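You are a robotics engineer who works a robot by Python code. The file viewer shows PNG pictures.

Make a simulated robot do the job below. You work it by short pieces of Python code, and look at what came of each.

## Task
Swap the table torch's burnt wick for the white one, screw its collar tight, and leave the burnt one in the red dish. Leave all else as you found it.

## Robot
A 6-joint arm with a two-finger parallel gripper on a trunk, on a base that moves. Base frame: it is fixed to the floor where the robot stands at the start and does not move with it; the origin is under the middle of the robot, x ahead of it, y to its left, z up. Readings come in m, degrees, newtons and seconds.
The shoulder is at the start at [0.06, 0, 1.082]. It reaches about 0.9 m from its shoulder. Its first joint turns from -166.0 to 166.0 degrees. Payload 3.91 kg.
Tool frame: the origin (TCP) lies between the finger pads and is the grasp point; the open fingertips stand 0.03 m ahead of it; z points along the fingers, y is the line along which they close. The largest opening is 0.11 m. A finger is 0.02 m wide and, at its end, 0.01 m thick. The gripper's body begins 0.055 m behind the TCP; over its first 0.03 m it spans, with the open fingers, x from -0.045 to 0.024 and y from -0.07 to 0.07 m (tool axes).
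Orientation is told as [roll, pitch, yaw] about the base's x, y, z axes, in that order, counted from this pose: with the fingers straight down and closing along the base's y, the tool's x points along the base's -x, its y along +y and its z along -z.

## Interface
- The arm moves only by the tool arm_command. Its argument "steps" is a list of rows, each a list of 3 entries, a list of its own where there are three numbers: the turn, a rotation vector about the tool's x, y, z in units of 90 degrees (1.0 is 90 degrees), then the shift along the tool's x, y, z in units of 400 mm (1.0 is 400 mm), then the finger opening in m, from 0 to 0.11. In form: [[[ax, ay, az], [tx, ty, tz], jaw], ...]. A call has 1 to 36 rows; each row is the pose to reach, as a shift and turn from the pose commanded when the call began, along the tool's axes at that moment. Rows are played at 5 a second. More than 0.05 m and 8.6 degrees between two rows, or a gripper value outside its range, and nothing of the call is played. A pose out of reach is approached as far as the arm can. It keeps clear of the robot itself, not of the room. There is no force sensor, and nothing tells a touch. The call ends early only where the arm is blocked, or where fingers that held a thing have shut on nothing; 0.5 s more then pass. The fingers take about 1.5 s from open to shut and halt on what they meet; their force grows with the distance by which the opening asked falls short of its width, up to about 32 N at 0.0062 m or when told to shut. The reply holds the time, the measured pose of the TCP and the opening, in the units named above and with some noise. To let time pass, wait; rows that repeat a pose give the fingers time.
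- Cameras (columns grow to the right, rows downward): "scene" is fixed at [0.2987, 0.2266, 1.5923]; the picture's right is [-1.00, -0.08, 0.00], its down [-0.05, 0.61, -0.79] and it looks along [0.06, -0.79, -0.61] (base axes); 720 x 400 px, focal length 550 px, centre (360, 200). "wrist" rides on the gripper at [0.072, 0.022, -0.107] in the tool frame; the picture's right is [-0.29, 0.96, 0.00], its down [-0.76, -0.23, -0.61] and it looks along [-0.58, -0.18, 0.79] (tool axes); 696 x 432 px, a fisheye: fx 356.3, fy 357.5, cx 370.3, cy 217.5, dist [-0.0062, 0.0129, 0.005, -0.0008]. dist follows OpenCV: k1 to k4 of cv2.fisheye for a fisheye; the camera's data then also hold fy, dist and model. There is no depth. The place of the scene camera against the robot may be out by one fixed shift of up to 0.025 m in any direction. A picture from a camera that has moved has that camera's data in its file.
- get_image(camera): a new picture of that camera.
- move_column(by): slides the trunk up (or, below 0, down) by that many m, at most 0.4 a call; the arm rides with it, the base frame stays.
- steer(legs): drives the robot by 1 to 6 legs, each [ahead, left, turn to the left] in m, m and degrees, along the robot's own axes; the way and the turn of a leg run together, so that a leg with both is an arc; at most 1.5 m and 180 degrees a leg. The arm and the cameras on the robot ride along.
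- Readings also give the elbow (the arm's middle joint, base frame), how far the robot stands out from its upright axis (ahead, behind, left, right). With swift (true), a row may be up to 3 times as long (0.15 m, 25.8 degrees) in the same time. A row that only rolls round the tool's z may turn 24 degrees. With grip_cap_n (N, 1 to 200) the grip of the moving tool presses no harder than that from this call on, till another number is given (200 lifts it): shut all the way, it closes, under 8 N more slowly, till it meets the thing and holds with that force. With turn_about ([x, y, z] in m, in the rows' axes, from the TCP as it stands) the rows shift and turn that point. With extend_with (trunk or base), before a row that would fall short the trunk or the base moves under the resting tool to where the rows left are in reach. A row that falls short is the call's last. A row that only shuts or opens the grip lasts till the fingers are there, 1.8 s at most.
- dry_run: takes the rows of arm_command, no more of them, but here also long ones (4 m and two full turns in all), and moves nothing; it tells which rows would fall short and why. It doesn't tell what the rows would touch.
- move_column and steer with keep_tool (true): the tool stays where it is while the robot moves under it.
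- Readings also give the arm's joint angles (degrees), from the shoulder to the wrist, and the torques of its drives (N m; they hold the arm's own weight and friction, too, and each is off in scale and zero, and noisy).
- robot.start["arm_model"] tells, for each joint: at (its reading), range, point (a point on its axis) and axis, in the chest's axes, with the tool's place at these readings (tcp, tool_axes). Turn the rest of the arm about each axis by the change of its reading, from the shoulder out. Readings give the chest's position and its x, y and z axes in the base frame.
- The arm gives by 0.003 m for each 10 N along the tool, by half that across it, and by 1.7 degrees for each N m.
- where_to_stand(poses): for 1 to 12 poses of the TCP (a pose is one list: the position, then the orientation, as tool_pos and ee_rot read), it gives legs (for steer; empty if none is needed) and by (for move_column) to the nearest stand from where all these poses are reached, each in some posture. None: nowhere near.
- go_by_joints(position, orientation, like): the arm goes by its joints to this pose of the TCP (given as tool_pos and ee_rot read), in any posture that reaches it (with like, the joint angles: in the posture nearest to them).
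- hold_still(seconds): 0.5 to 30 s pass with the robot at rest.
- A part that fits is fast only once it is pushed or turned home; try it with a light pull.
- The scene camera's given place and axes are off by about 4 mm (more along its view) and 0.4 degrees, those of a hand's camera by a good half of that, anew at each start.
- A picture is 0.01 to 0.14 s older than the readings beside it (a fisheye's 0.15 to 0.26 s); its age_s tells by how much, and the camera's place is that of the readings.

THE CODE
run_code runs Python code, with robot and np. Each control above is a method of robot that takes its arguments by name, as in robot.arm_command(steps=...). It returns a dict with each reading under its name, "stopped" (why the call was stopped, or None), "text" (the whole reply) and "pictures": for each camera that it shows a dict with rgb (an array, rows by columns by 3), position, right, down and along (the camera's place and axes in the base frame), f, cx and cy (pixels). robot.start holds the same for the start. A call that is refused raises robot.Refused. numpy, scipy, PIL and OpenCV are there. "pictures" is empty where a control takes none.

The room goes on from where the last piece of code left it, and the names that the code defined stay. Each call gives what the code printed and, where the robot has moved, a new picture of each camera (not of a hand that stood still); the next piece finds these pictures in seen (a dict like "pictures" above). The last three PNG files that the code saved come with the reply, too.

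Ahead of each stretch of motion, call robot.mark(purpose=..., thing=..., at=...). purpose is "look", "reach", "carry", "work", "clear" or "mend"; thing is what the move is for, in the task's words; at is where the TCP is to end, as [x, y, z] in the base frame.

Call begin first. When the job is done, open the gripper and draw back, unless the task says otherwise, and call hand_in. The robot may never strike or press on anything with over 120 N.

Request:
begin()

```text
The code runs in /workdir/runs/start0.
t: 0.0
tool_pos: [0.1334, -0.2898, 1.2476]
ee_rot: [0.0, 0.0, 0.0]
gripper_width: 0.11
joint angles: [75.8, -1.5, 0.0, 85.3, 0.0, 96.2, -75.8]
joint torques: [-0.13, -5.03, -0.03, -7.36, 0.01, 0.09, 0.06]
elbow: [0.0497, 0.0379, 1.4463]
trunk travel left (down, up): [-0.522, 0.068]
robot x, y, heading: [0.0024, 0.0008, -0.1]
stands out: [0.296, 0.296, 0.296, 0.359]
chest position: [0.0001, 0.0007, 1.0831]
chest axes: [[1.0, 0.0, 0.0002], [0.0, 1.0, -0.0001], [-0.0002, 0.0001, 1.0]]
at 0 s; pictures: scene, wrist
```

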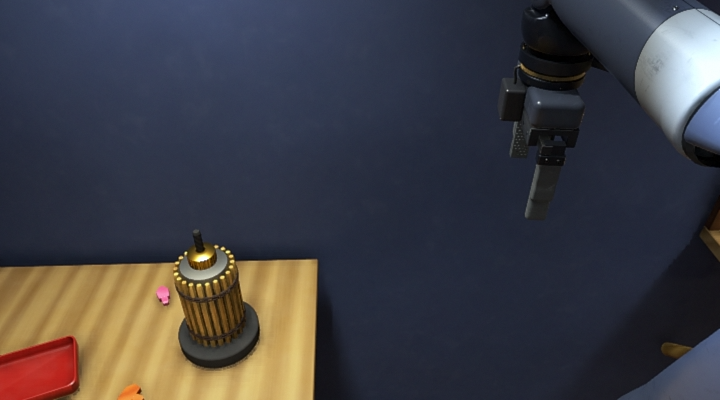

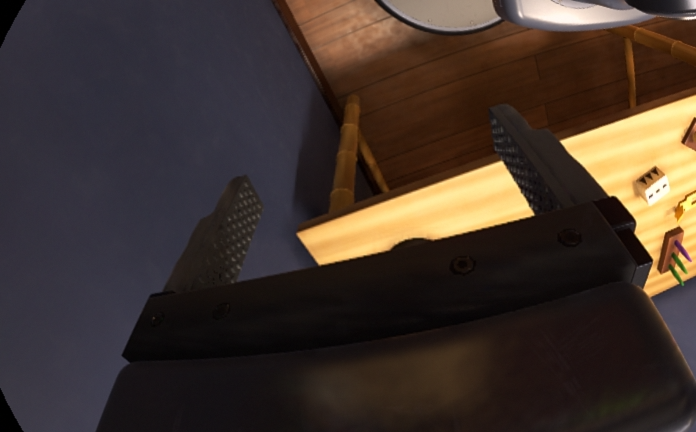

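```python
import pprint, cv2
from PIL import Image
s=robot.start
for k,v in s.items():
    if k=='pictures':
        for c,p in v.items():
            print(c,{a:(b if a!='rgb' else b.shape) for a,b in p.items()})
    else: print(k,v)
im=s['pictures']['scene']['rgb']
Image.fromarray(im[200:400,0:360]).resize((1440,800),Image.LANCZOS).save('a.png')
im=s['pictures']['wrist']['rgb']
Image.fromarray(im).resize((1392,864),Image.LANCZOS).save('b.png')
print([a for a in dir(robot) if not a.startswith('_')])
```

```text
stopped None
text t: 0.0
tool_pos: [0.1334, -0.2898, 1.2476]
ee_rot: [0.0, 0.0, 0.0]
gripper_width: 0.11
joint angles: [75.8, -1.5, 0.0, 85.3, 0.0, 96.2, -75.8]
joint torques: [-0.13, -5.03, -0.03, -7.36, 0.01, 0.09, 0.06]
elbow: [0.0497, 0.0379, 1.4463]
trunk travel left (down, up): [-0.522, 0.068]
robot x, y, heading: [0.0024, 0.0008, -0.1]
stands out: [0.296, 0.296, 0.296, 0.359]
chest position: [0.0001, 0.0007, 1.0831]
chest axes: [[1.0, 0.0, 0.0002], [0.0, 1.0, -0.0001], [-0.0002, 0.0001, 1.0]]
t 0.0
tool_pos [0.1334, -0.2898, 1.2476]
ee_rot [0.0, 0.0, 0.0]
gripper_width 0.11
joint angles [75.8, -1.5, 0.0, 85.3, 0.0, 96.2, -75.8]
joint torques [-0.13, -5.03, -0.03, -7.36, 0.01, 0.09, 0.06]
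elbow [0.0497, 0.0379, 1.4463]
trunk travel left (down, up) [-0.522, 0.068]
robot x, y, heading [0.0024, 0.0008, -0.1]
stands out [0.296, 0.296, 0.296, 0.359]
chest position [0.0001, 0.0007, 1.0831]
chest axes [[1.0, 0.0, 0.0002], [0.0, 1.0, -0.0001], [-0.0002, 0.0001, 1.0]]
scene {'position': array([0.2987, 0.2266, 1.5923]), 'right': array([-0.9972, -0.0753,  0.    ]), 'down': array([-0.0459,  0.6075, -0.793 ]), 'along': array([ 0.0597, -0.7908, -0.6092]), 'f': 549.5, 'cx': 360.0, 'cy': 200.0, 'age_s': 0.08, 'rgb': (400, 720, 3)}
wrist {'position': array([ 0.0597, -0.2672,  1.3539]), 'right': array([ 0.2902,  0.957 , -0.001 ]), 'down': array([ 0.7603, -0.23  ,  0.6075]), 'along': array([ 0.5811, -0.1771, -0.7943]), 'f': 356.3, 'cx': 370.3, 'cy': 217.5, 'fy': 357.5, 'dist': array([-0.0062,  0.0129,  0.005 , -0.0008]), 'model': 'fisheye', 'age_s': 0.186, 'rgb': (432, 696, 3)}
arm_model {'at': [75.84, -1.46, 0.0, 85.29, 0.0, 96.17, -75.84], 'range': [[-164.0, 164.0], [-84.0, 118.0], [0.0, 0.0], [2.0, 152.0], [-164.0, 164.0], [-115.0, 115.0], [-172.0, 172.0]], 'point': [[0.0602, -0.0001, -0.1655], [0.0602, -0.0001, 0.0001], [0.0596, 0.0026, 0.1093], [0.0507, 0.038, 0.3633], [0.0776, -0.0688, 0.345], [0.1332, -0.2891, 0.3695], [0.1332, -0.2891, 0.2995]], 'axis': [[-0.0002, 0.0001, -1.0], [0.9696, 0.2446, -0.0002], [0.0, 0.0, 0.0], [0.9696, 0.2446, -0.0002], [0.2432, -0.964, 0.1073], [0.9696, 0.2446, -0.0002], [-0.0002, 0.0001, -1.0]], 'slides': [False, False, False, False, False, False, False], 'tcp': [0.1331, -0.2891, 0.1645], 'tool_axes': [[-1.0, 0.0, 0.0002], [0.0, 1.0, 0.0001], [-0.0002, 0.0001, -1.0]]}
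['Refused', 'start']
at 0 s; pictures: a.png, b.png
```

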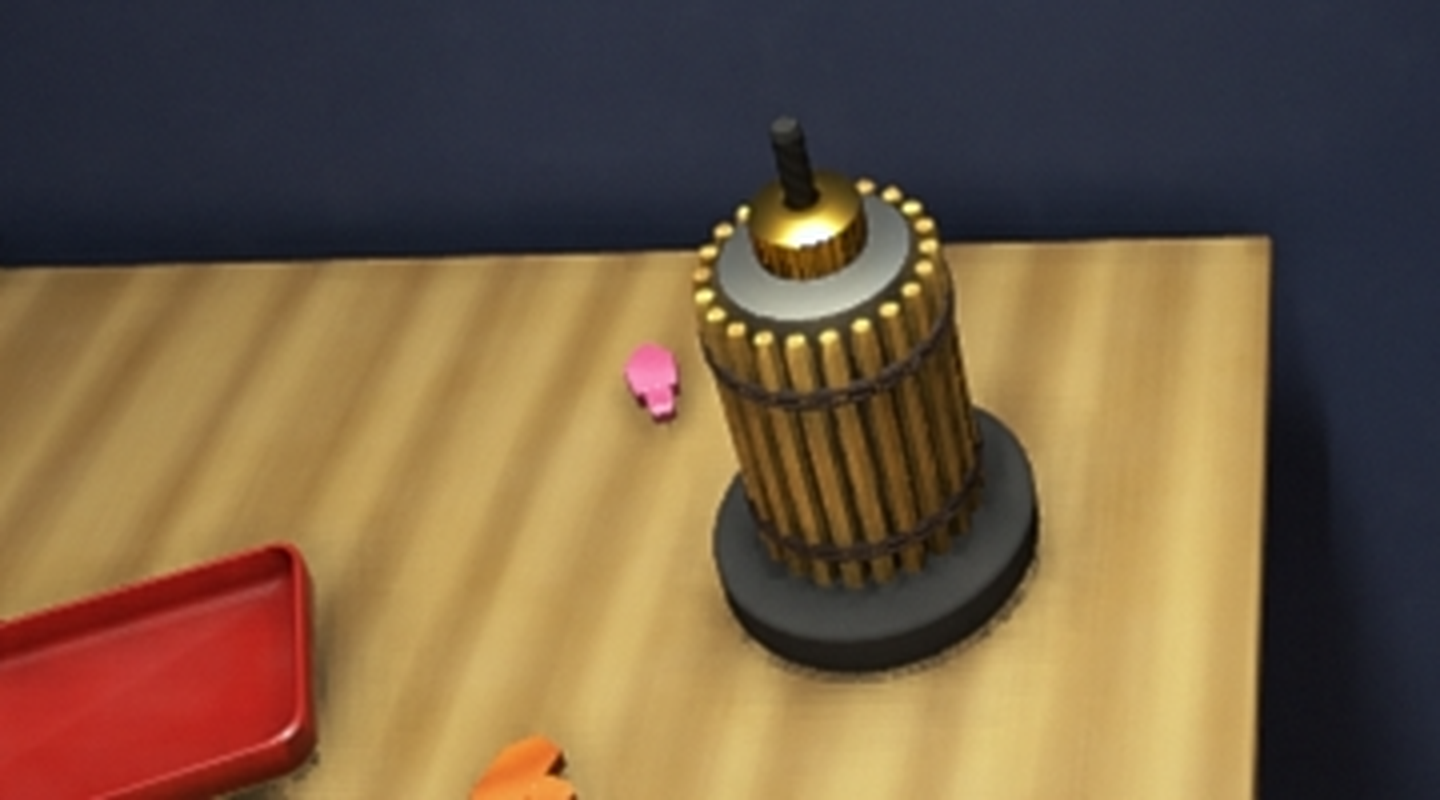

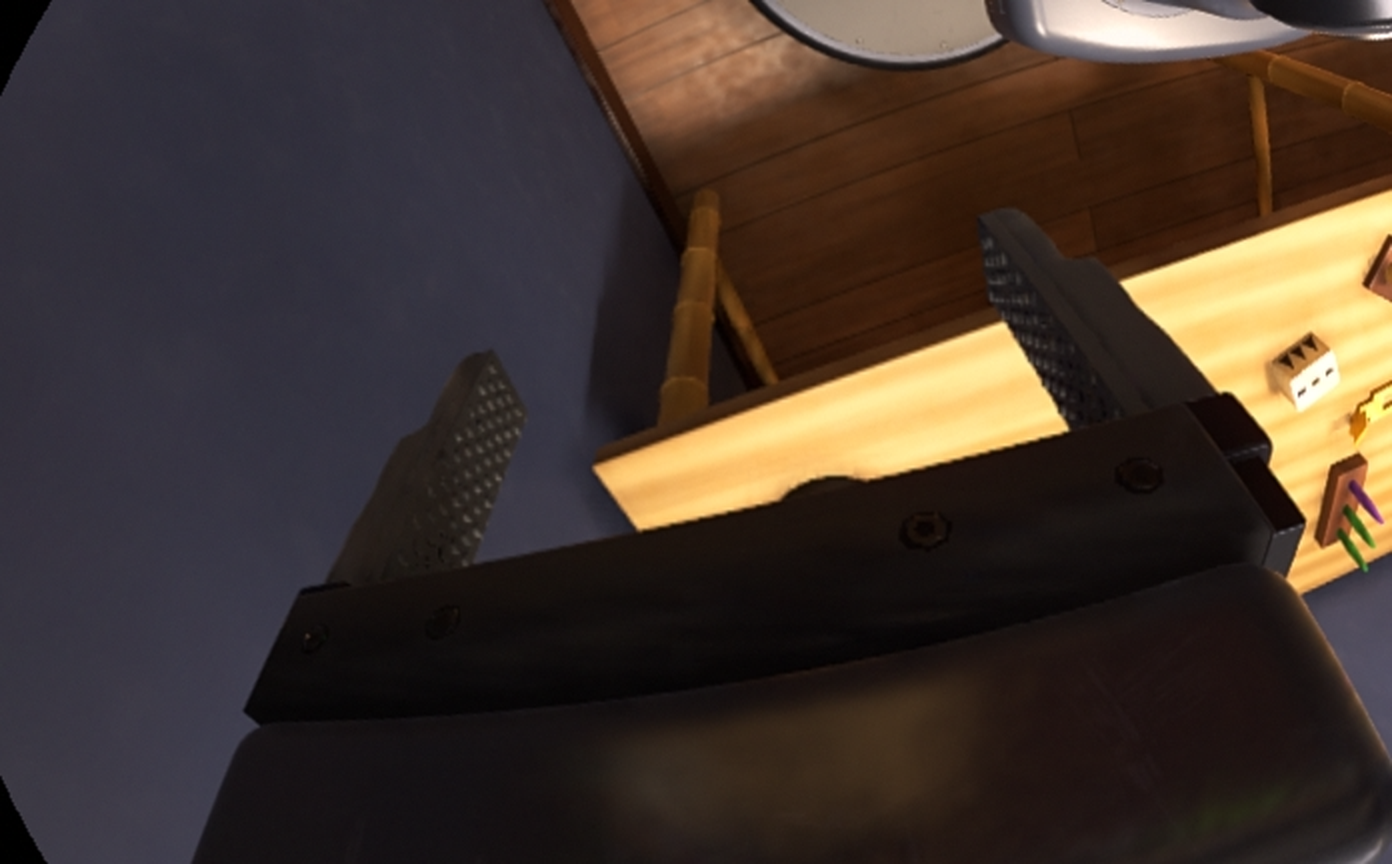

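```python
from scipy.spatial.transform import Rotation as R
def ray(p,u,v):
    if p.get('model')=='fisheye':
        K=np.array([[p['f'],0,p['cx']],[0,p['fy'],p['cy']],[0,0,1.]])
        xd=(u-p['cx'])/p['f']; yd=(v-p['cy'])/p['fy']; td=np.hypot(xd,yd); k=p['dist']; th=td
        for _ in range(30):
            th=td/(1+k[0]*th**2+k[1]*th**4+k[2]*th**6+k[3]*th**8)
        sc=np.sin(th)/max(td,1e-9); d=np.array([xd*sc,yd*sc,np.cos(th)])
    else:
        d=np.array([(u-p['cx'])/p['f'],(v-p['cy'])/p['f'],1.])
    w=d[0]*np.array(p['right'])+d[1]*np.array(p['down'])+d[2]*np.array(p['along'])
    return np.array(p['position']),w/np.linalg.norm(w)
def proj(p,X):
    X=np.atleast_2d(X)-p['position']
    x=X@p['right'];y=X@p['down'];z=X@p['along']
    if p.get('model')=='fisheye':
        r=np.hypot(x,y);th=np.arctan2(r,z);k=p['dist']
        td=th*(1+k[0]*th**2+k[1]*th**4+k[2]*th**6+k[3]*th**8)
        return np.c_[p['cx']+p['f']*td*x/np.maximum(r,1e-9),p['cy']+p['fy']*td*y/np.maximum(r,1e-9)]
    return np.c_[p['cx']+p['f']*x/z,p['cy']+p['f']*y/z]
def tri(*rs):
    A=np.zeros((3,3));b=np.zeros(3)
    for o,d in rs:
        M=np.eye(3)-np.outer(d,d);A+=M;b+=M@o
    X=np.linalg.solve(A,b)
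    return X,[float(np.linalg.norm(np.cross(X-o,d))) for o,d in rs]
def onz(p,u,v,z):
    o,d=ray(p,u,v);return o+d*(z-o[2])/d[2]
np.set_printoptions(precision=4,suppress=True)
S0=s['pictures']['scene'];W0=s['pictures']['wrist']
print(tri(ray(S0,317.5,259.3),ray(W0,297,233)))
for z in (0.7,0.75,0.8):
    print(z,'torch',onz(S0,219.5,337,z),'dish',onz(S0,75,340,z),onz(S0,78,390,z),'edge',onz(S0,314,399,z))
    print('  wrist: ',onz(W0,652,186,z),onz(W0,672,250,z),onz(W0,692,135,z),onz(W0,695,95,z),onz(W0,660,295,z))
```

```text
(array([ 0.4331, -0.5297,  0.8504]), [0.009816985060211406, 0.009816985060211466])
0.7 torch [ 0.634  -0.4591  0.7   ] dish [ 0.9204 -0.43    0.7   ] [ 0.8599 -0.321   0.7   ] edge [ 0.4247 -0.3353  0.7   ]
  wrist:  [0.6568 0.3504 0.7   ] [0.9661 0.5251 0.7   ] [0.5225 0.4753 0.7   ] [0.4072 0.4629 0.7   ] [1.2288 0.5595 0.7   ]
0.75 torch [ 0.6152 -0.4207  0.75  ] dish [ 0.8855 -0.3932  0.75  ] [ 0.8284 -0.2903  0.75  ] edge [ 0.4176 -0.3038  0.75  ]
  wrist:  [0.6112 0.3032 0.75  ] [0.8967 0.4645 0.75  ] [0.4871 0.4186 0.75  ] [0.3807 0.4071 0.75  ] [1.1394 0.4963 0.75  ]
0.8 torch [ 0.5964 -0.3823  0.8   ] dish [ 0.8507 -0.3564  0.8   ] [ 0.797  -0.2596  0.8   ] edge [ 0.4106 -0.2723  0.8   ]
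  wrist:  [0.5655 0.256  0.8   ] [0.8274 0.4039 0.8   ] [0.4517 0.3618 0.8   ] [0.3541 0.3513 0.8   ] [1.05   0.4331 0.8   ]
at 0 s; pictures: none, as the robot has not moved
```

```python
R0=np.diag([-1.,1,-1])
def Rot(rpy): return R.from_euler('xyz',rpy,degrees=True).as_matrix()@R0
def rpy(M): return R.from_matrix(M@R0.T).as_euler('xyz',degrees=True)
class St: pass
C=St(); C.p=np.array(s['tool_pos']); C.R=Rot(s['ee_rot']); C.j=0.11
def rows_of(poses):
    out=[]
    for p,M,j in poses:
        rv=R.from_matrix(C.R.T@M).as_rotvec(degrees=True)/90
        t=C.R.T@(np.array(p)-C.p)/0.4
        out.append([rv.tolist(),t.tolist(),float(j)])
    return out
def show(r):
    print({k:r.get(k) for k in ('t','stopped','tool_pos','ee_rot','gripper_width','joint angles','joint torques')})
def play(poses,**kw):
    r=robot.arm_command(steps=rows_of(poses),**kw)
    if r['stopped'] is None:
        C.p=np.array(poses[-1][0],float);C.R=poses[-1][1];C.j=poses[-1][2]
    else:
        print(r['text']); C.p=np.array(r['tool_pos']);C.R=Rot(r['ee_rot']);C.j=poses[-1][2]
    C.last=r; show(r); return r
def line(p1,M1=None,j=None,start=None,dp=0.04,da=7.5,n=None,ease=False):
    p0,M0,j0=start if start is not None else (C.p,C.R,C.j)
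    p0=np.array(p0,float);p1=np.array(p1,float)
    M1=M0 if M1 is None else M1; j=j0 if j is None else j
    rv=R.from_matrix(M0.T@M1).as_rotvec()
    if n is None: n=max(1,int(np.ceil(max(np.linalg.norm(p1-p0)/dp,np.degrees(np.linalg.norm(rv))/da)-1e-6)))
    return [(p0+(p1-p0)*k/n,M0@R.from_rotvec(rv*k/n).as_matrix(),j) for k in range(1,n+1)]
def crop(p,u0,v0,u1,v1,sc,name,gamma=1.0):
    im=p['rgb'] if isinstance(p,dict) else p
    im=(255*(im[v0:v1,u0:u1]/255.)**gamma).astype(np.uint8)
    Image.fromarray(im).resize((int((u1-u0)*sc),int((v1-v0)*sc)),Image.BICUBIC).save(name)
def avg(cam,n=6):
    ps=[robot.get_image(camera=cam)['pictures'][cam] for _ in range(n)]
    q=dict(ps[-1]); q['rgb']=np.mean([p['rgb'].astype(float) for p in ps],0).round().astype(np.uint8)
    for k in ('position','right','down','along'): q[k]=np.mean([p[k] for p in ps],0)
    return q
S0=avg('scene');W0=avg('wrist')
o,d=ray(S0,196.5,231)
for y in (-0.33,-0.345,-0.36): print(o+d*(y-o[1])/d[1])
print(onz(S0,219.5,337,0.85))
print(robot.dry_run(steps=rows_of(line([0.42,-0.25,1.27])))['text'])
print(robot.dry_run(steps=rows_of(line([0.58,-0.345,1.05],n=1)+line([0.58,-0.345,1.25],n=1)+line([0.85,-0.25,0.9],n=1)))['text'])
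```

```text
[ 0.567  -0.33    1.0965]
[ 0.5742 -0.345   1.0831]
[ 0.5814 -0.36    1.0698]
[ 0.5776 -0.3438  0.85  ]
every row is in reach
would fall short: row 2, 3 (row 2: joint 3, 5 at its end (1 is at the shoulder); short by 0.054 m and 1.0 degrees; no clear posture reaches the last pose from here; it does with the base 0.2 m ahead and 0.0 to the left; with extend_with the robot looks for a place from which the rows are in reach)
at 0 s; pictures: scene, wrist
```

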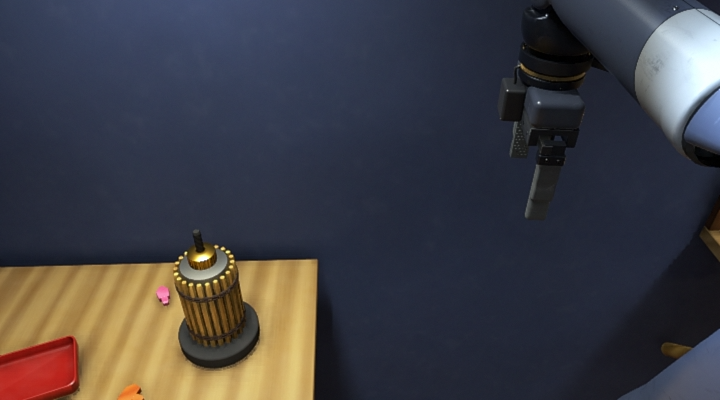

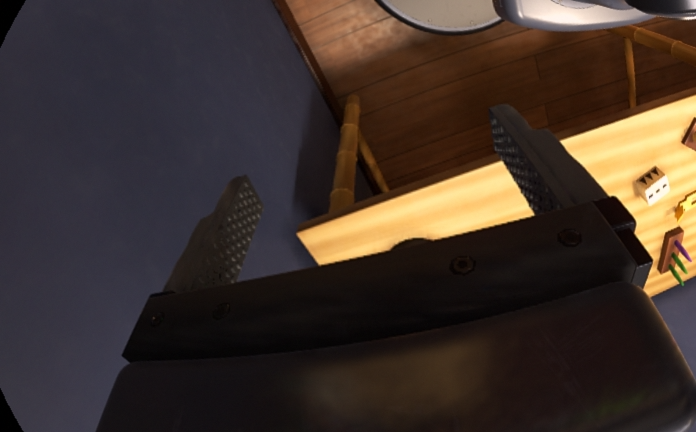

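```python
tgt=[0.45,-0.27,1.27]
robot.mark(purpose="reach",thing="torch's collar",at=tgt)
r=play(line(tgt,Rot([0,-10,0])))
W1=avg('wrist');S1=avg('scene')
crop(W1,0,0,696,432,2,'a.png')
```

```text
{'t': 2.8, 'stopped': None, 'tool_pos': [0.4468, -0.2691, 1.2696], 'ee_rot': [0.2, -9.9, -0.3], 'gripper_width': 0.11, 'joint angles': [37.3, 21.9, 0.0, 56.1, 6.2, 94.1, -36.3], 'joint torques': [0.12, -13.33, -0.2, -7.46, 0.11, 0.02, 0.08]}
at 3 s; pictures: scene, wrist, a.png
```

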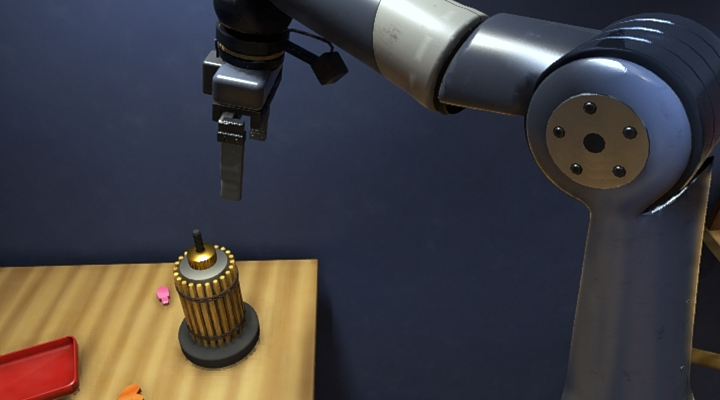

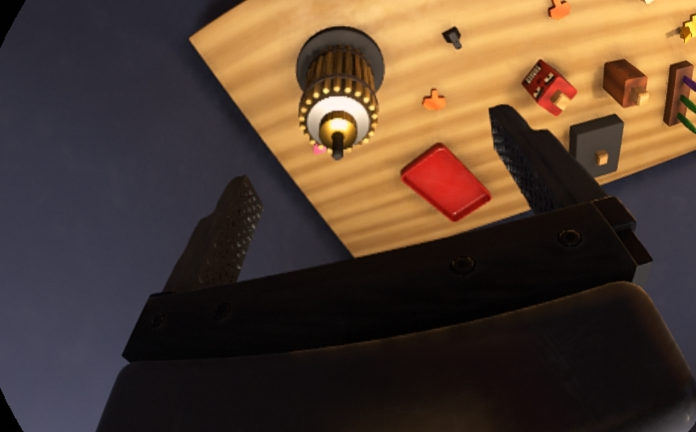

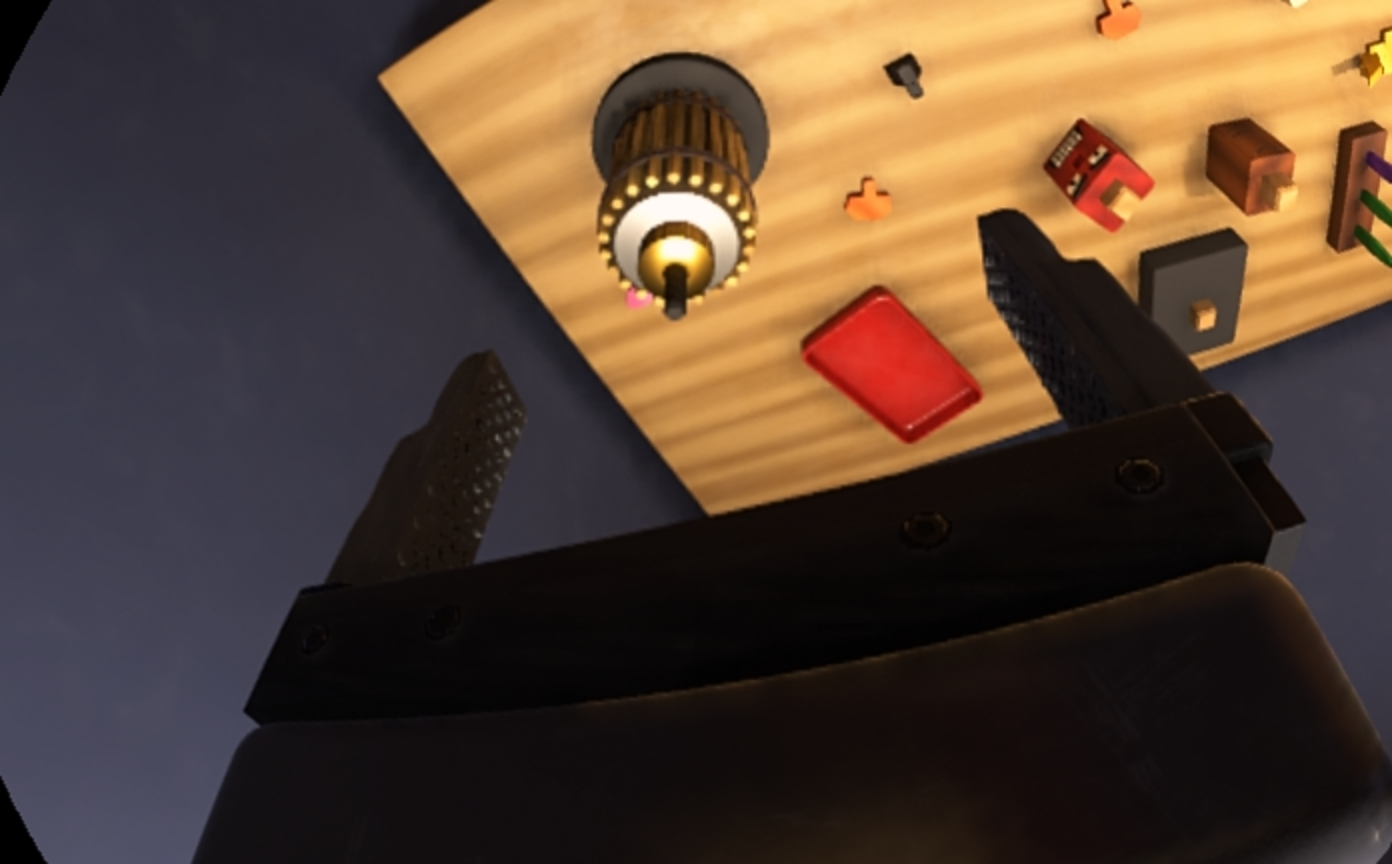

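```python
crop(W1,496,0,696,200,5,'a.png',0.8)
crop(W0,596,90,696,310,5,'b.png',1.0)
crop(W1,280,15,400,175,6,'c.png',0.8)
print('corner',tri(ray(W1,189,38.5),ray(W0,297,233)),tri(ray(W1,189,38.5),ray(S0,317.5,259.3)))
print('wicktop',tri(ray(W1,337.3,154),ray(S0,196.5,231.5)))
for n,uv in dict(red=(545,88),wood=(622,80),black=(596,140),rack=(676,93),dish=(445,180),far=(355,257),far2=(640,168)).items(): print(n,onz(W1,*uv,0.85))
print(onz(W0,690,135,0.85),onz(W0,695,95,0.85),onz(W0,650,186,0.85))
```

```text
corner (array([ 0.4192, -0.5186,  0.856 ]), [0.000235184365608183, 0.00023518436560803068]) (array([ 0.423 , -0.4978,  0.8934]), [0.008354499997520425, 0.008354499997520328])
wicktop (array([ 0.5556, -0.3221,  1.095 ]), [0.010697223059218946, 0.010697223059218787])
red [ 0.6817 -0.0001  0.85  ]
wood [0.6938 0.1703 0.85  ]
black [0.8271 0.1244 0.85  ]
rack [0.7464 0.3316 0.85  ]
dish [ 0.8379 -0.2095  0.85  ]
far [ 1.0098 -0.4526  0.85  ]
far2 [0.9458 0.2759 0.85  ]
[0.4152 0.2985 0.85  ] [0.3275 0.2955 0.85  ] [0.5183 0.2026 0.85  ]
at 3 s; pictures: a.png, b.png, c.png
```

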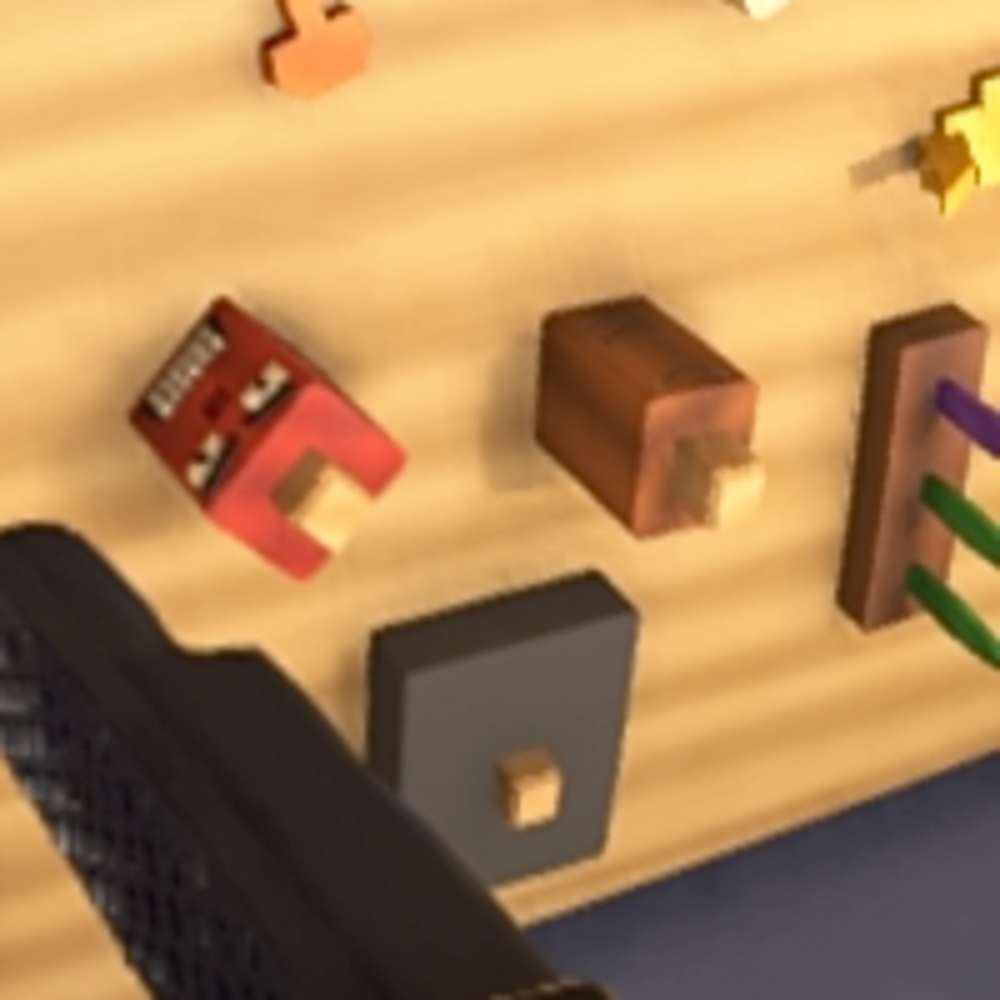

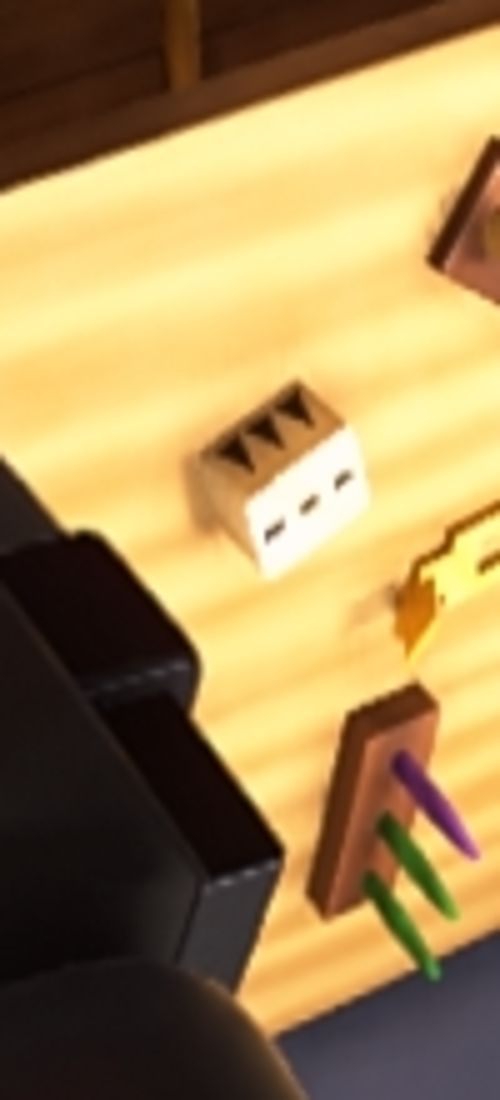

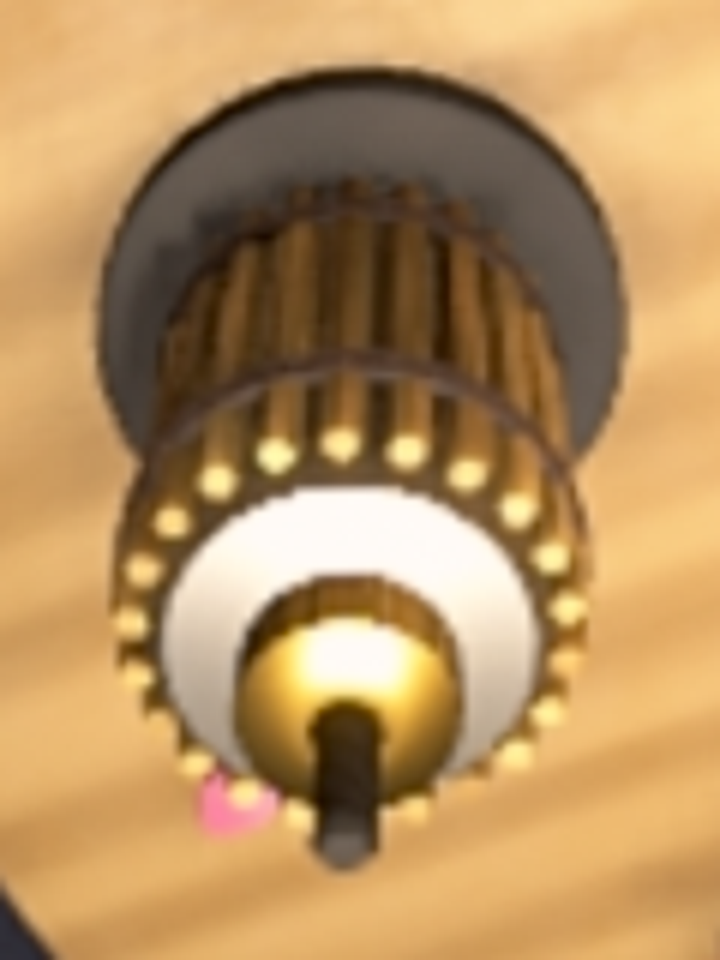

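```python
def campose(p,M):
    q=dict(W1); Mw=Rot(C.last['ee_rot']); 
    q['position']=np.array(p)+M@camT; 
    for k in ('right','down','along'): q[k]=M@camA[k]
    return q
Mw=Rot(s['ee_rot']); w=s['pictures']['wrist']
camT=Mw.T@(w['position']-np.array(s['tool_pos'])); camA={k:Mw.T@w[k] for k in ('right','down','along')}
print(camT,camA)
pts=np.array([[0.42,0.32,0.85],[0.42,0.32,1.0],[0.32,0.55,0.85],[0.9,0.6,0.85],[0.85,-0.03,0.85],[0.6,0.5,0.85],[0.45,0,0.85]])
for p,e in (([0.5,-0.15,1.29],[0,-15,50]),([0.5,-0.1,1.29],[0,-20,60]),([0.5,-0.15,1.29],[0,-25,70])):
    print(p,e,proj(campose(p,Rot(e)),pts).round().tolist(), robot.dry_run(steps=rows_of(line(p,Rot(e))))['text'])
```

```text
[ 0.0737  0.0226 -0.1063] {'right': array([-0.2902,  0.957 ,  0.001 ]), 'down': array([-0.7603, -0.23  , -0.6075]), 'along': array([-0.5811, -0.1771,  0.7943])}
[0.5, -0.15, 1.29] [0, -15, 50] [[578.0, 86.0], [619.0, 135.0], [651.0, 113.0], [495.0, 248.0], [305.0, 155.0], [558.0, 175.0], [452.0, -9.0]] every row is in reach
[0.5, -0.1, 1.29] [0, -20, 60] [[535.0, 75.0], [571.0, 129.0], [607.0, 113.0], [432.0, 231.0], [243.0, 116.0], [503.0, 163.0], [415.0, -40.0]] every row is in reach
[0.5, -0.15, 1.29] [0, -25, 70] [[508.0, 88.0], [537.0, 144.0], [567.0, 128.0], [388.0, 219.0], [224.0, 97.0], [465.0, 163.0], [421.0, -29.0]] every row is in reach
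at 3 s; pictures: scene, wrist
```

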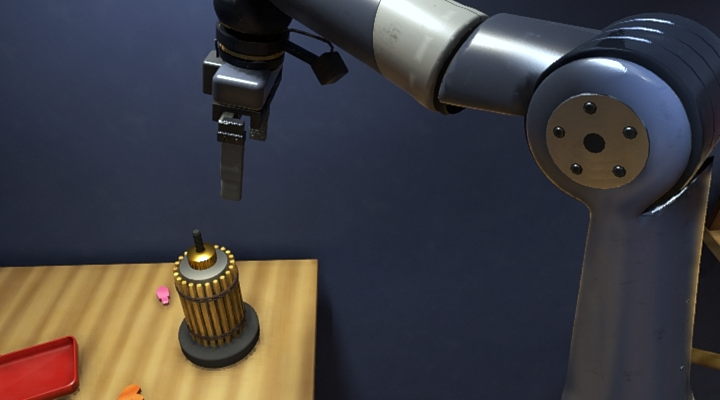

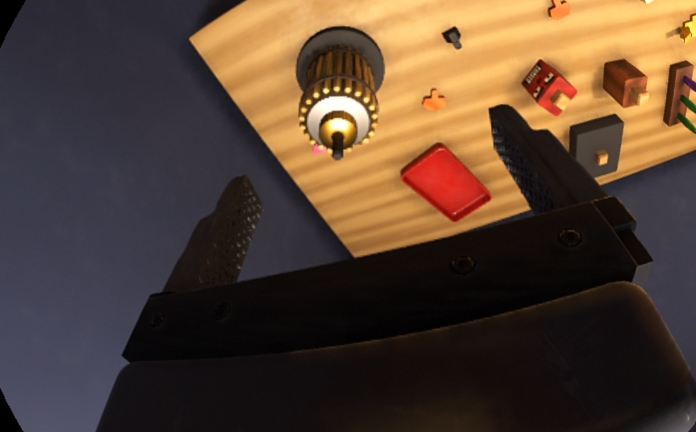

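```python
tgt=[0.48,-0.1,1.28]
print(proj(campose(tgt,Rot([0,-14,48])),pts).round().tolist())
robot.mark(purpose="look",thing="white wick",at=tgt)
r=play(line(tgt,Rot([0,-14,48])))
W2=avg('wrist');S2=avg('scene')
crop(W2,0,0,696,432,2,'a.png')
```

```text
[[566.0, 80.0], [609.0, 131.0], [648.0, 106.0], [491.0, 253.0], [285.0, 162.0], [551.0, 175.0], [420.0, -13.0]]
{'t': 4.6, 'stopped': None, 'tool_pos': [0.4773, -0.0971, 1.279], 'ee_rot': [0.1, -13.9, 48.0], 'gripper_width': 0.11, 'joint angles': [19.3, 16.1, 0.0, 62.4, 13.0, 96.0, -65.3], 'joint torques': [0.33, -11.58, -0.18, -7.63, 0.33, 0.07, 0.12]}
at 5 s; pictures: scene, wrist, a.png
```

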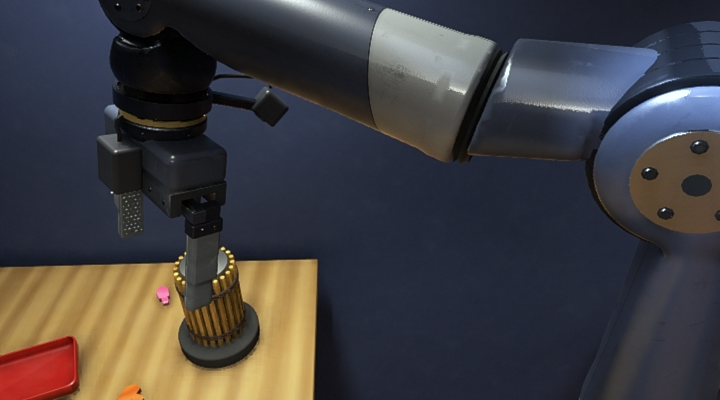

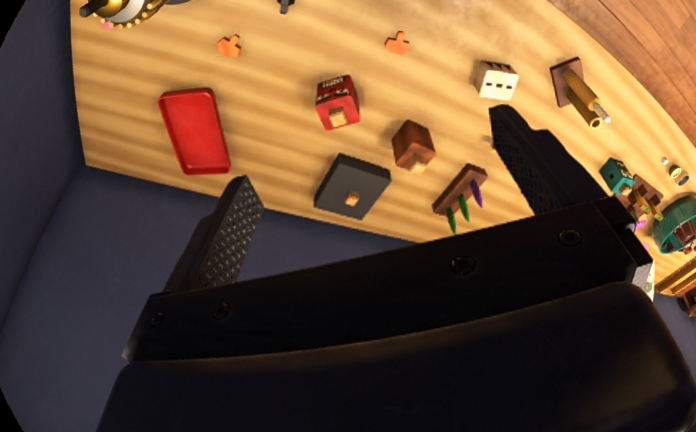

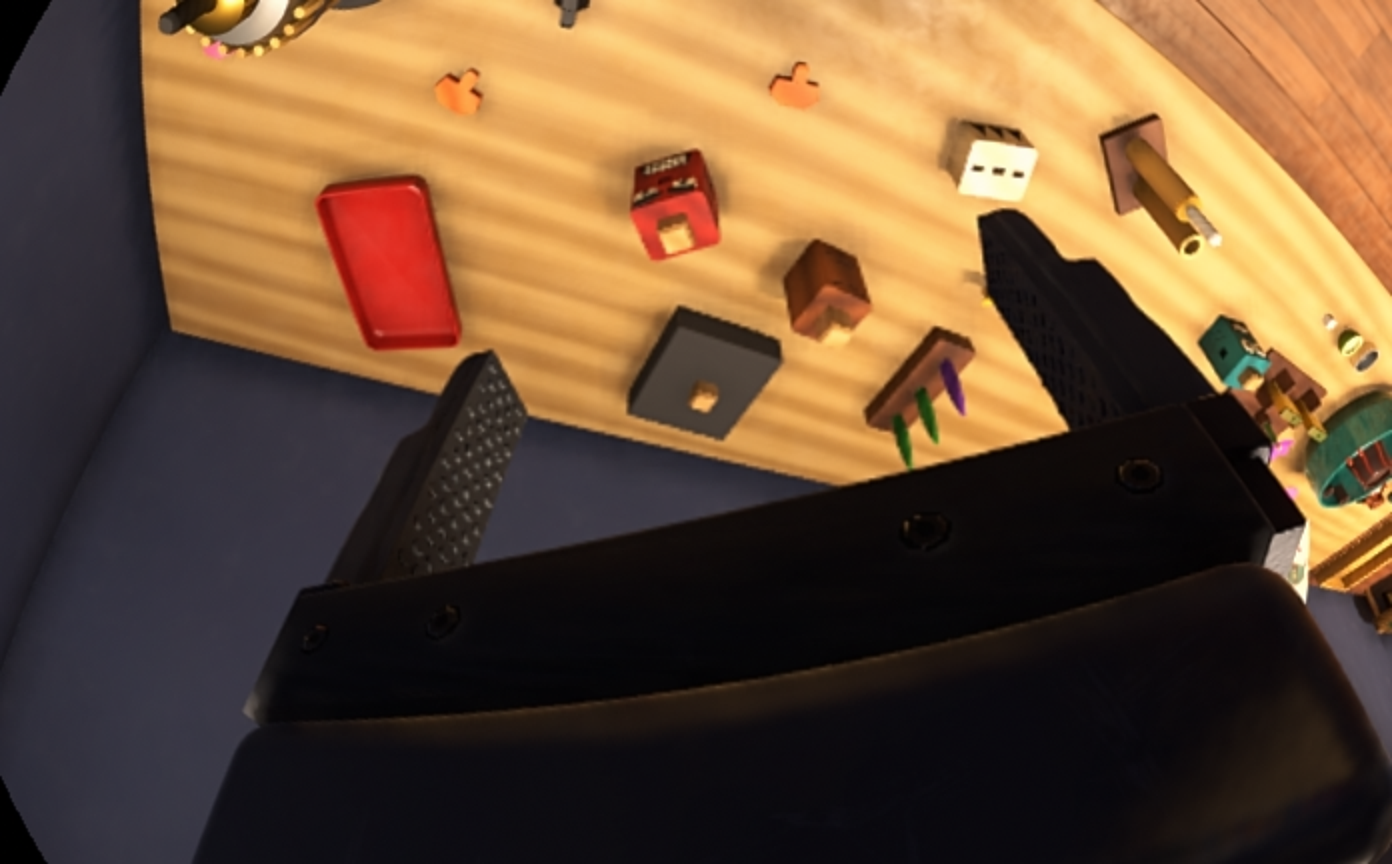

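```python
crop(W2,535,45,635,145,10,'a.png',1.0)
crop(W2,60,0,260,190,5,'b.png',0.9)
crop(W1,390,130,500,230,9,'c.png',0.9)
```

```text
at 5 s; pictures: a.png, b.png, c.png
```

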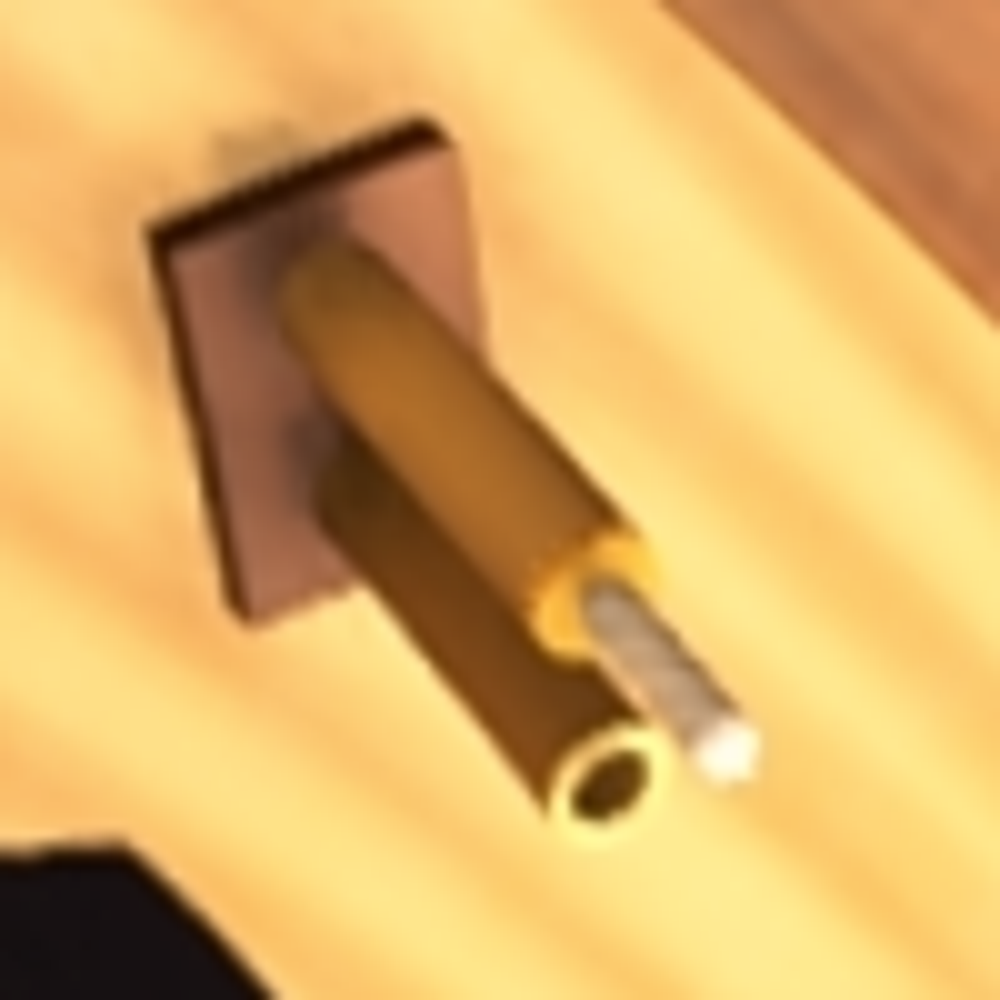

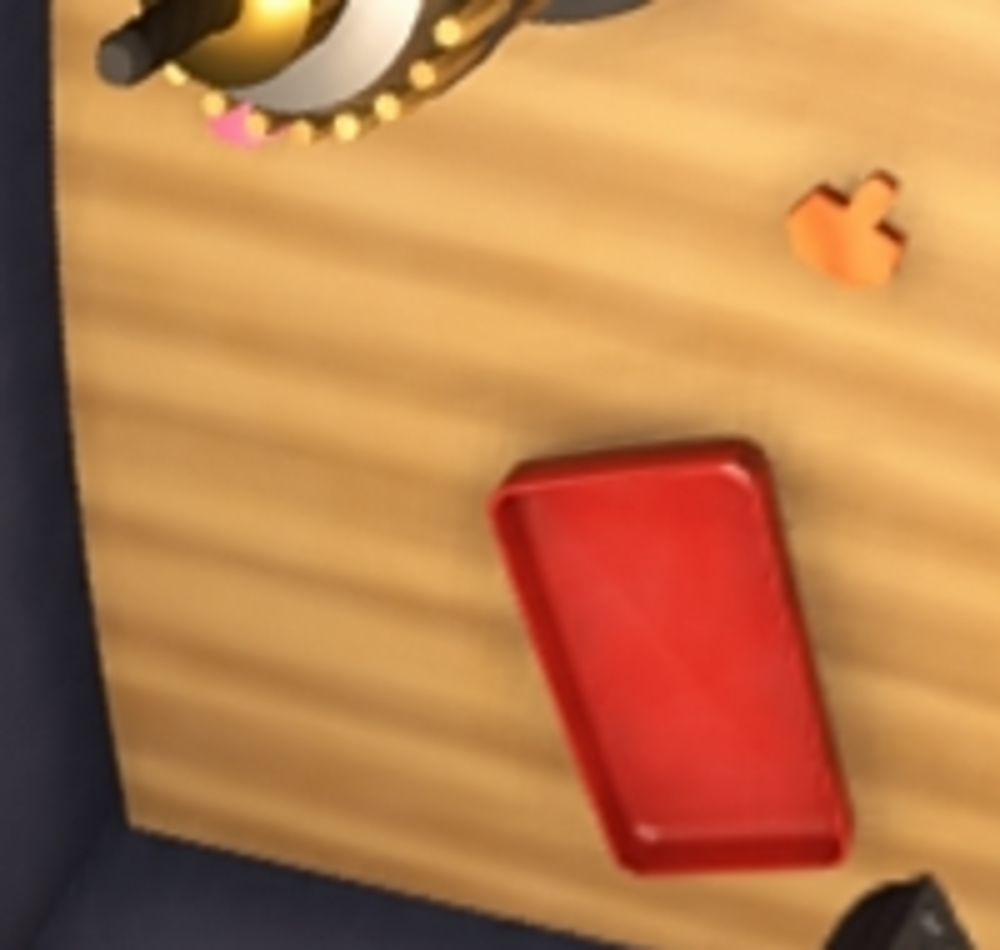

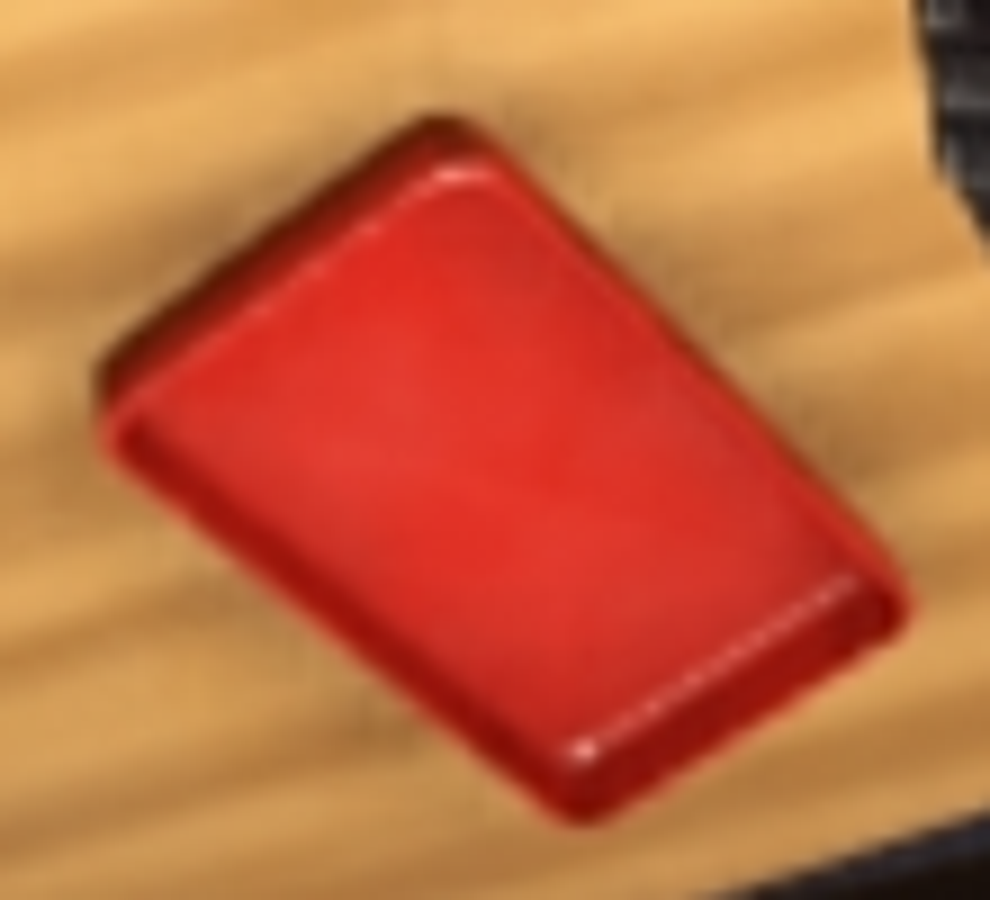

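```python
for i in range(4):
    g=robot.get_image(camera='wrist'); p=g['pictures']['wrist']; print(p['position'],p['along'],g.get('tool_pos'),g.get('ee_rot'))
print(g['text'])
print('wicktop',tri(ray(W1,280+345/6,15+850/6),ray(W2,60+120/5,60/5)))
print('far corner',tri(ray(W1,355,258),ray(W2,60+128/5,826/5)))
print('orange',tri(ray(W1,434,102),ray(W2,60+845/5,240/5)), tri(ray(W1,559.5,10),ray(W2,397.5,46)))
d1=[(100,435),(455,160),(915,605),(585,830)];d2=[(490,495),(748,458),(850,862),(622,876)]
D=[]
for a,b in zip(d1,d2):
    X=tri(ray(W1,390+a[0]/9,130+a[1]/9),ray(W2,60+b[0]/5,b[1]/5));print('dish',X);D.append(X[0])
print('stand corner',tri(ray(W0,596+428/5,90+262/5),ray(W2,535+14.5,45+23)))
for z in (0.855,0.865):
    print([onz(W2,535+a/10,45+b/10,z) for a,b in ((170,255),(452,145),(252,630),(335,295),(370,490))])
for z in (0.95,0.97,0.99,1.01):
    print([onz(W2,535+a/10,45+b/10,z) for a,b in ((597,595),(727,750),(610,785))])
print('edge',[onz(W2,*uv,0.855) for uv in ((550,0),(635,77),(695,157))],onz(W0,695,95,0.855),onz(W0,500,162,0.855))
```

```text
[ 0.3958 -0.1531  1.3649] [ 0.6364  0.4437 -0.6309] None None
[ 0.3958 -0.1531  1.3649] [ 0.6364  0.4437 -0.6309] None None
[ 0.3958 -0.1531  1.3649] [ 0.6364  0.4437 -0.6309] None None
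[ 0.3958 -0.1531  1.3649] [ 0.6364  0.4437 -0.6309] None None
taken
wicktop (array([ 0.5555, -0.3236,  1.0804]), [0.00030228982829577877, 0.00030228982829570304])
far corner (array([ 1.1272, -0.4891,  0.7719]), [0.00837687613540967, 0.008376876135409545])
orange (array([ 0.664 , -0.2   ,  0.8476]), [0.0009810231431996678, 0.0009810231431998668]) (array([0.5422, 0.0287, 0.8552]), [0.0007169149007358412, 0.0007169149007361474])
dish (array([ 0.7901, -0.2896,  0.8681]), [7.568667052025287e-05, 7.568667052003394e-05])
dish (array([ 0.7479, -0.2059,  0.8605]), [0.0015284147409132232, 0.0015284147409131896])
dish (array([ 0.9109, -0.1196,  0.8581]), [0.000901276379335016, 0.0009012763793352971])
dish (array([ 0.9452, -0.2071,  0.8716]), [0.0010211989126184707, 0.0010211989126185023])
stand corner (array([0.4224, 0.2679, 0.8582]), [0.0007434811652099994, 0.0007434811652098229])
[array([0.4226, 0.2795, 0.855 ]), array([0.3703, 0.3088, 0.855 ]), array([0.4652, 0.3598, 0.855 ]), array([0.4063, 0.3139, 0.855 ]), array([0.4284, 0.3552, 0.855 ])]
[array([0.4221, 0.271 , 0.865 ]), array([0.3708, 0.2997, 0.865 ]), array([0.4639, 0.3498, 0.865 ]), array([0.4061, 0.3047, 0.865 ]), array([0.4278, 0.3452, 0.865 ])]
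[array([0.4071, 0.314 , 0.95  ]), array([0.4083, 0.3663, 0.95  ]), array([0.4282, 0.3516, 0.95  ])]
[array([0.4066, 0.2915, 0.97  ]), array([0.4077, 0.3413, 0.97  ]), array([0.4267, 0.3273, 0.97  ])]
[array([0.406, 0.269, 0.99 ]), array([0.4071, 0.3162, 0.99  ]), array([0.4251, 0.303 , 0.99  ])]
[array([0.4055, 0.2465, 1.01  ]), array([0.4065, 0.2912, 1.01  ]), array([0.4236, 0.2786, 1.01  ])]
edge [array([0.3361, 0.1784, 0.855 ]), array([0.3054, 0.446 , 0.855 ]), array([0.2727, 0.885 , 0.855 ])] [0.3249 0.2899 0.855 ] [ 0.3766 -0.1396  0.855 ]
at 5 s; pictures: none, as the robot has not moved
```

```python
crop(S0,165,220,245,300,12,'a.png',0.7)
crop(W1,295,80,385,170,11,'b.png',0.8)
```

```text
at 5 s; pictures: a.png, b.png
```

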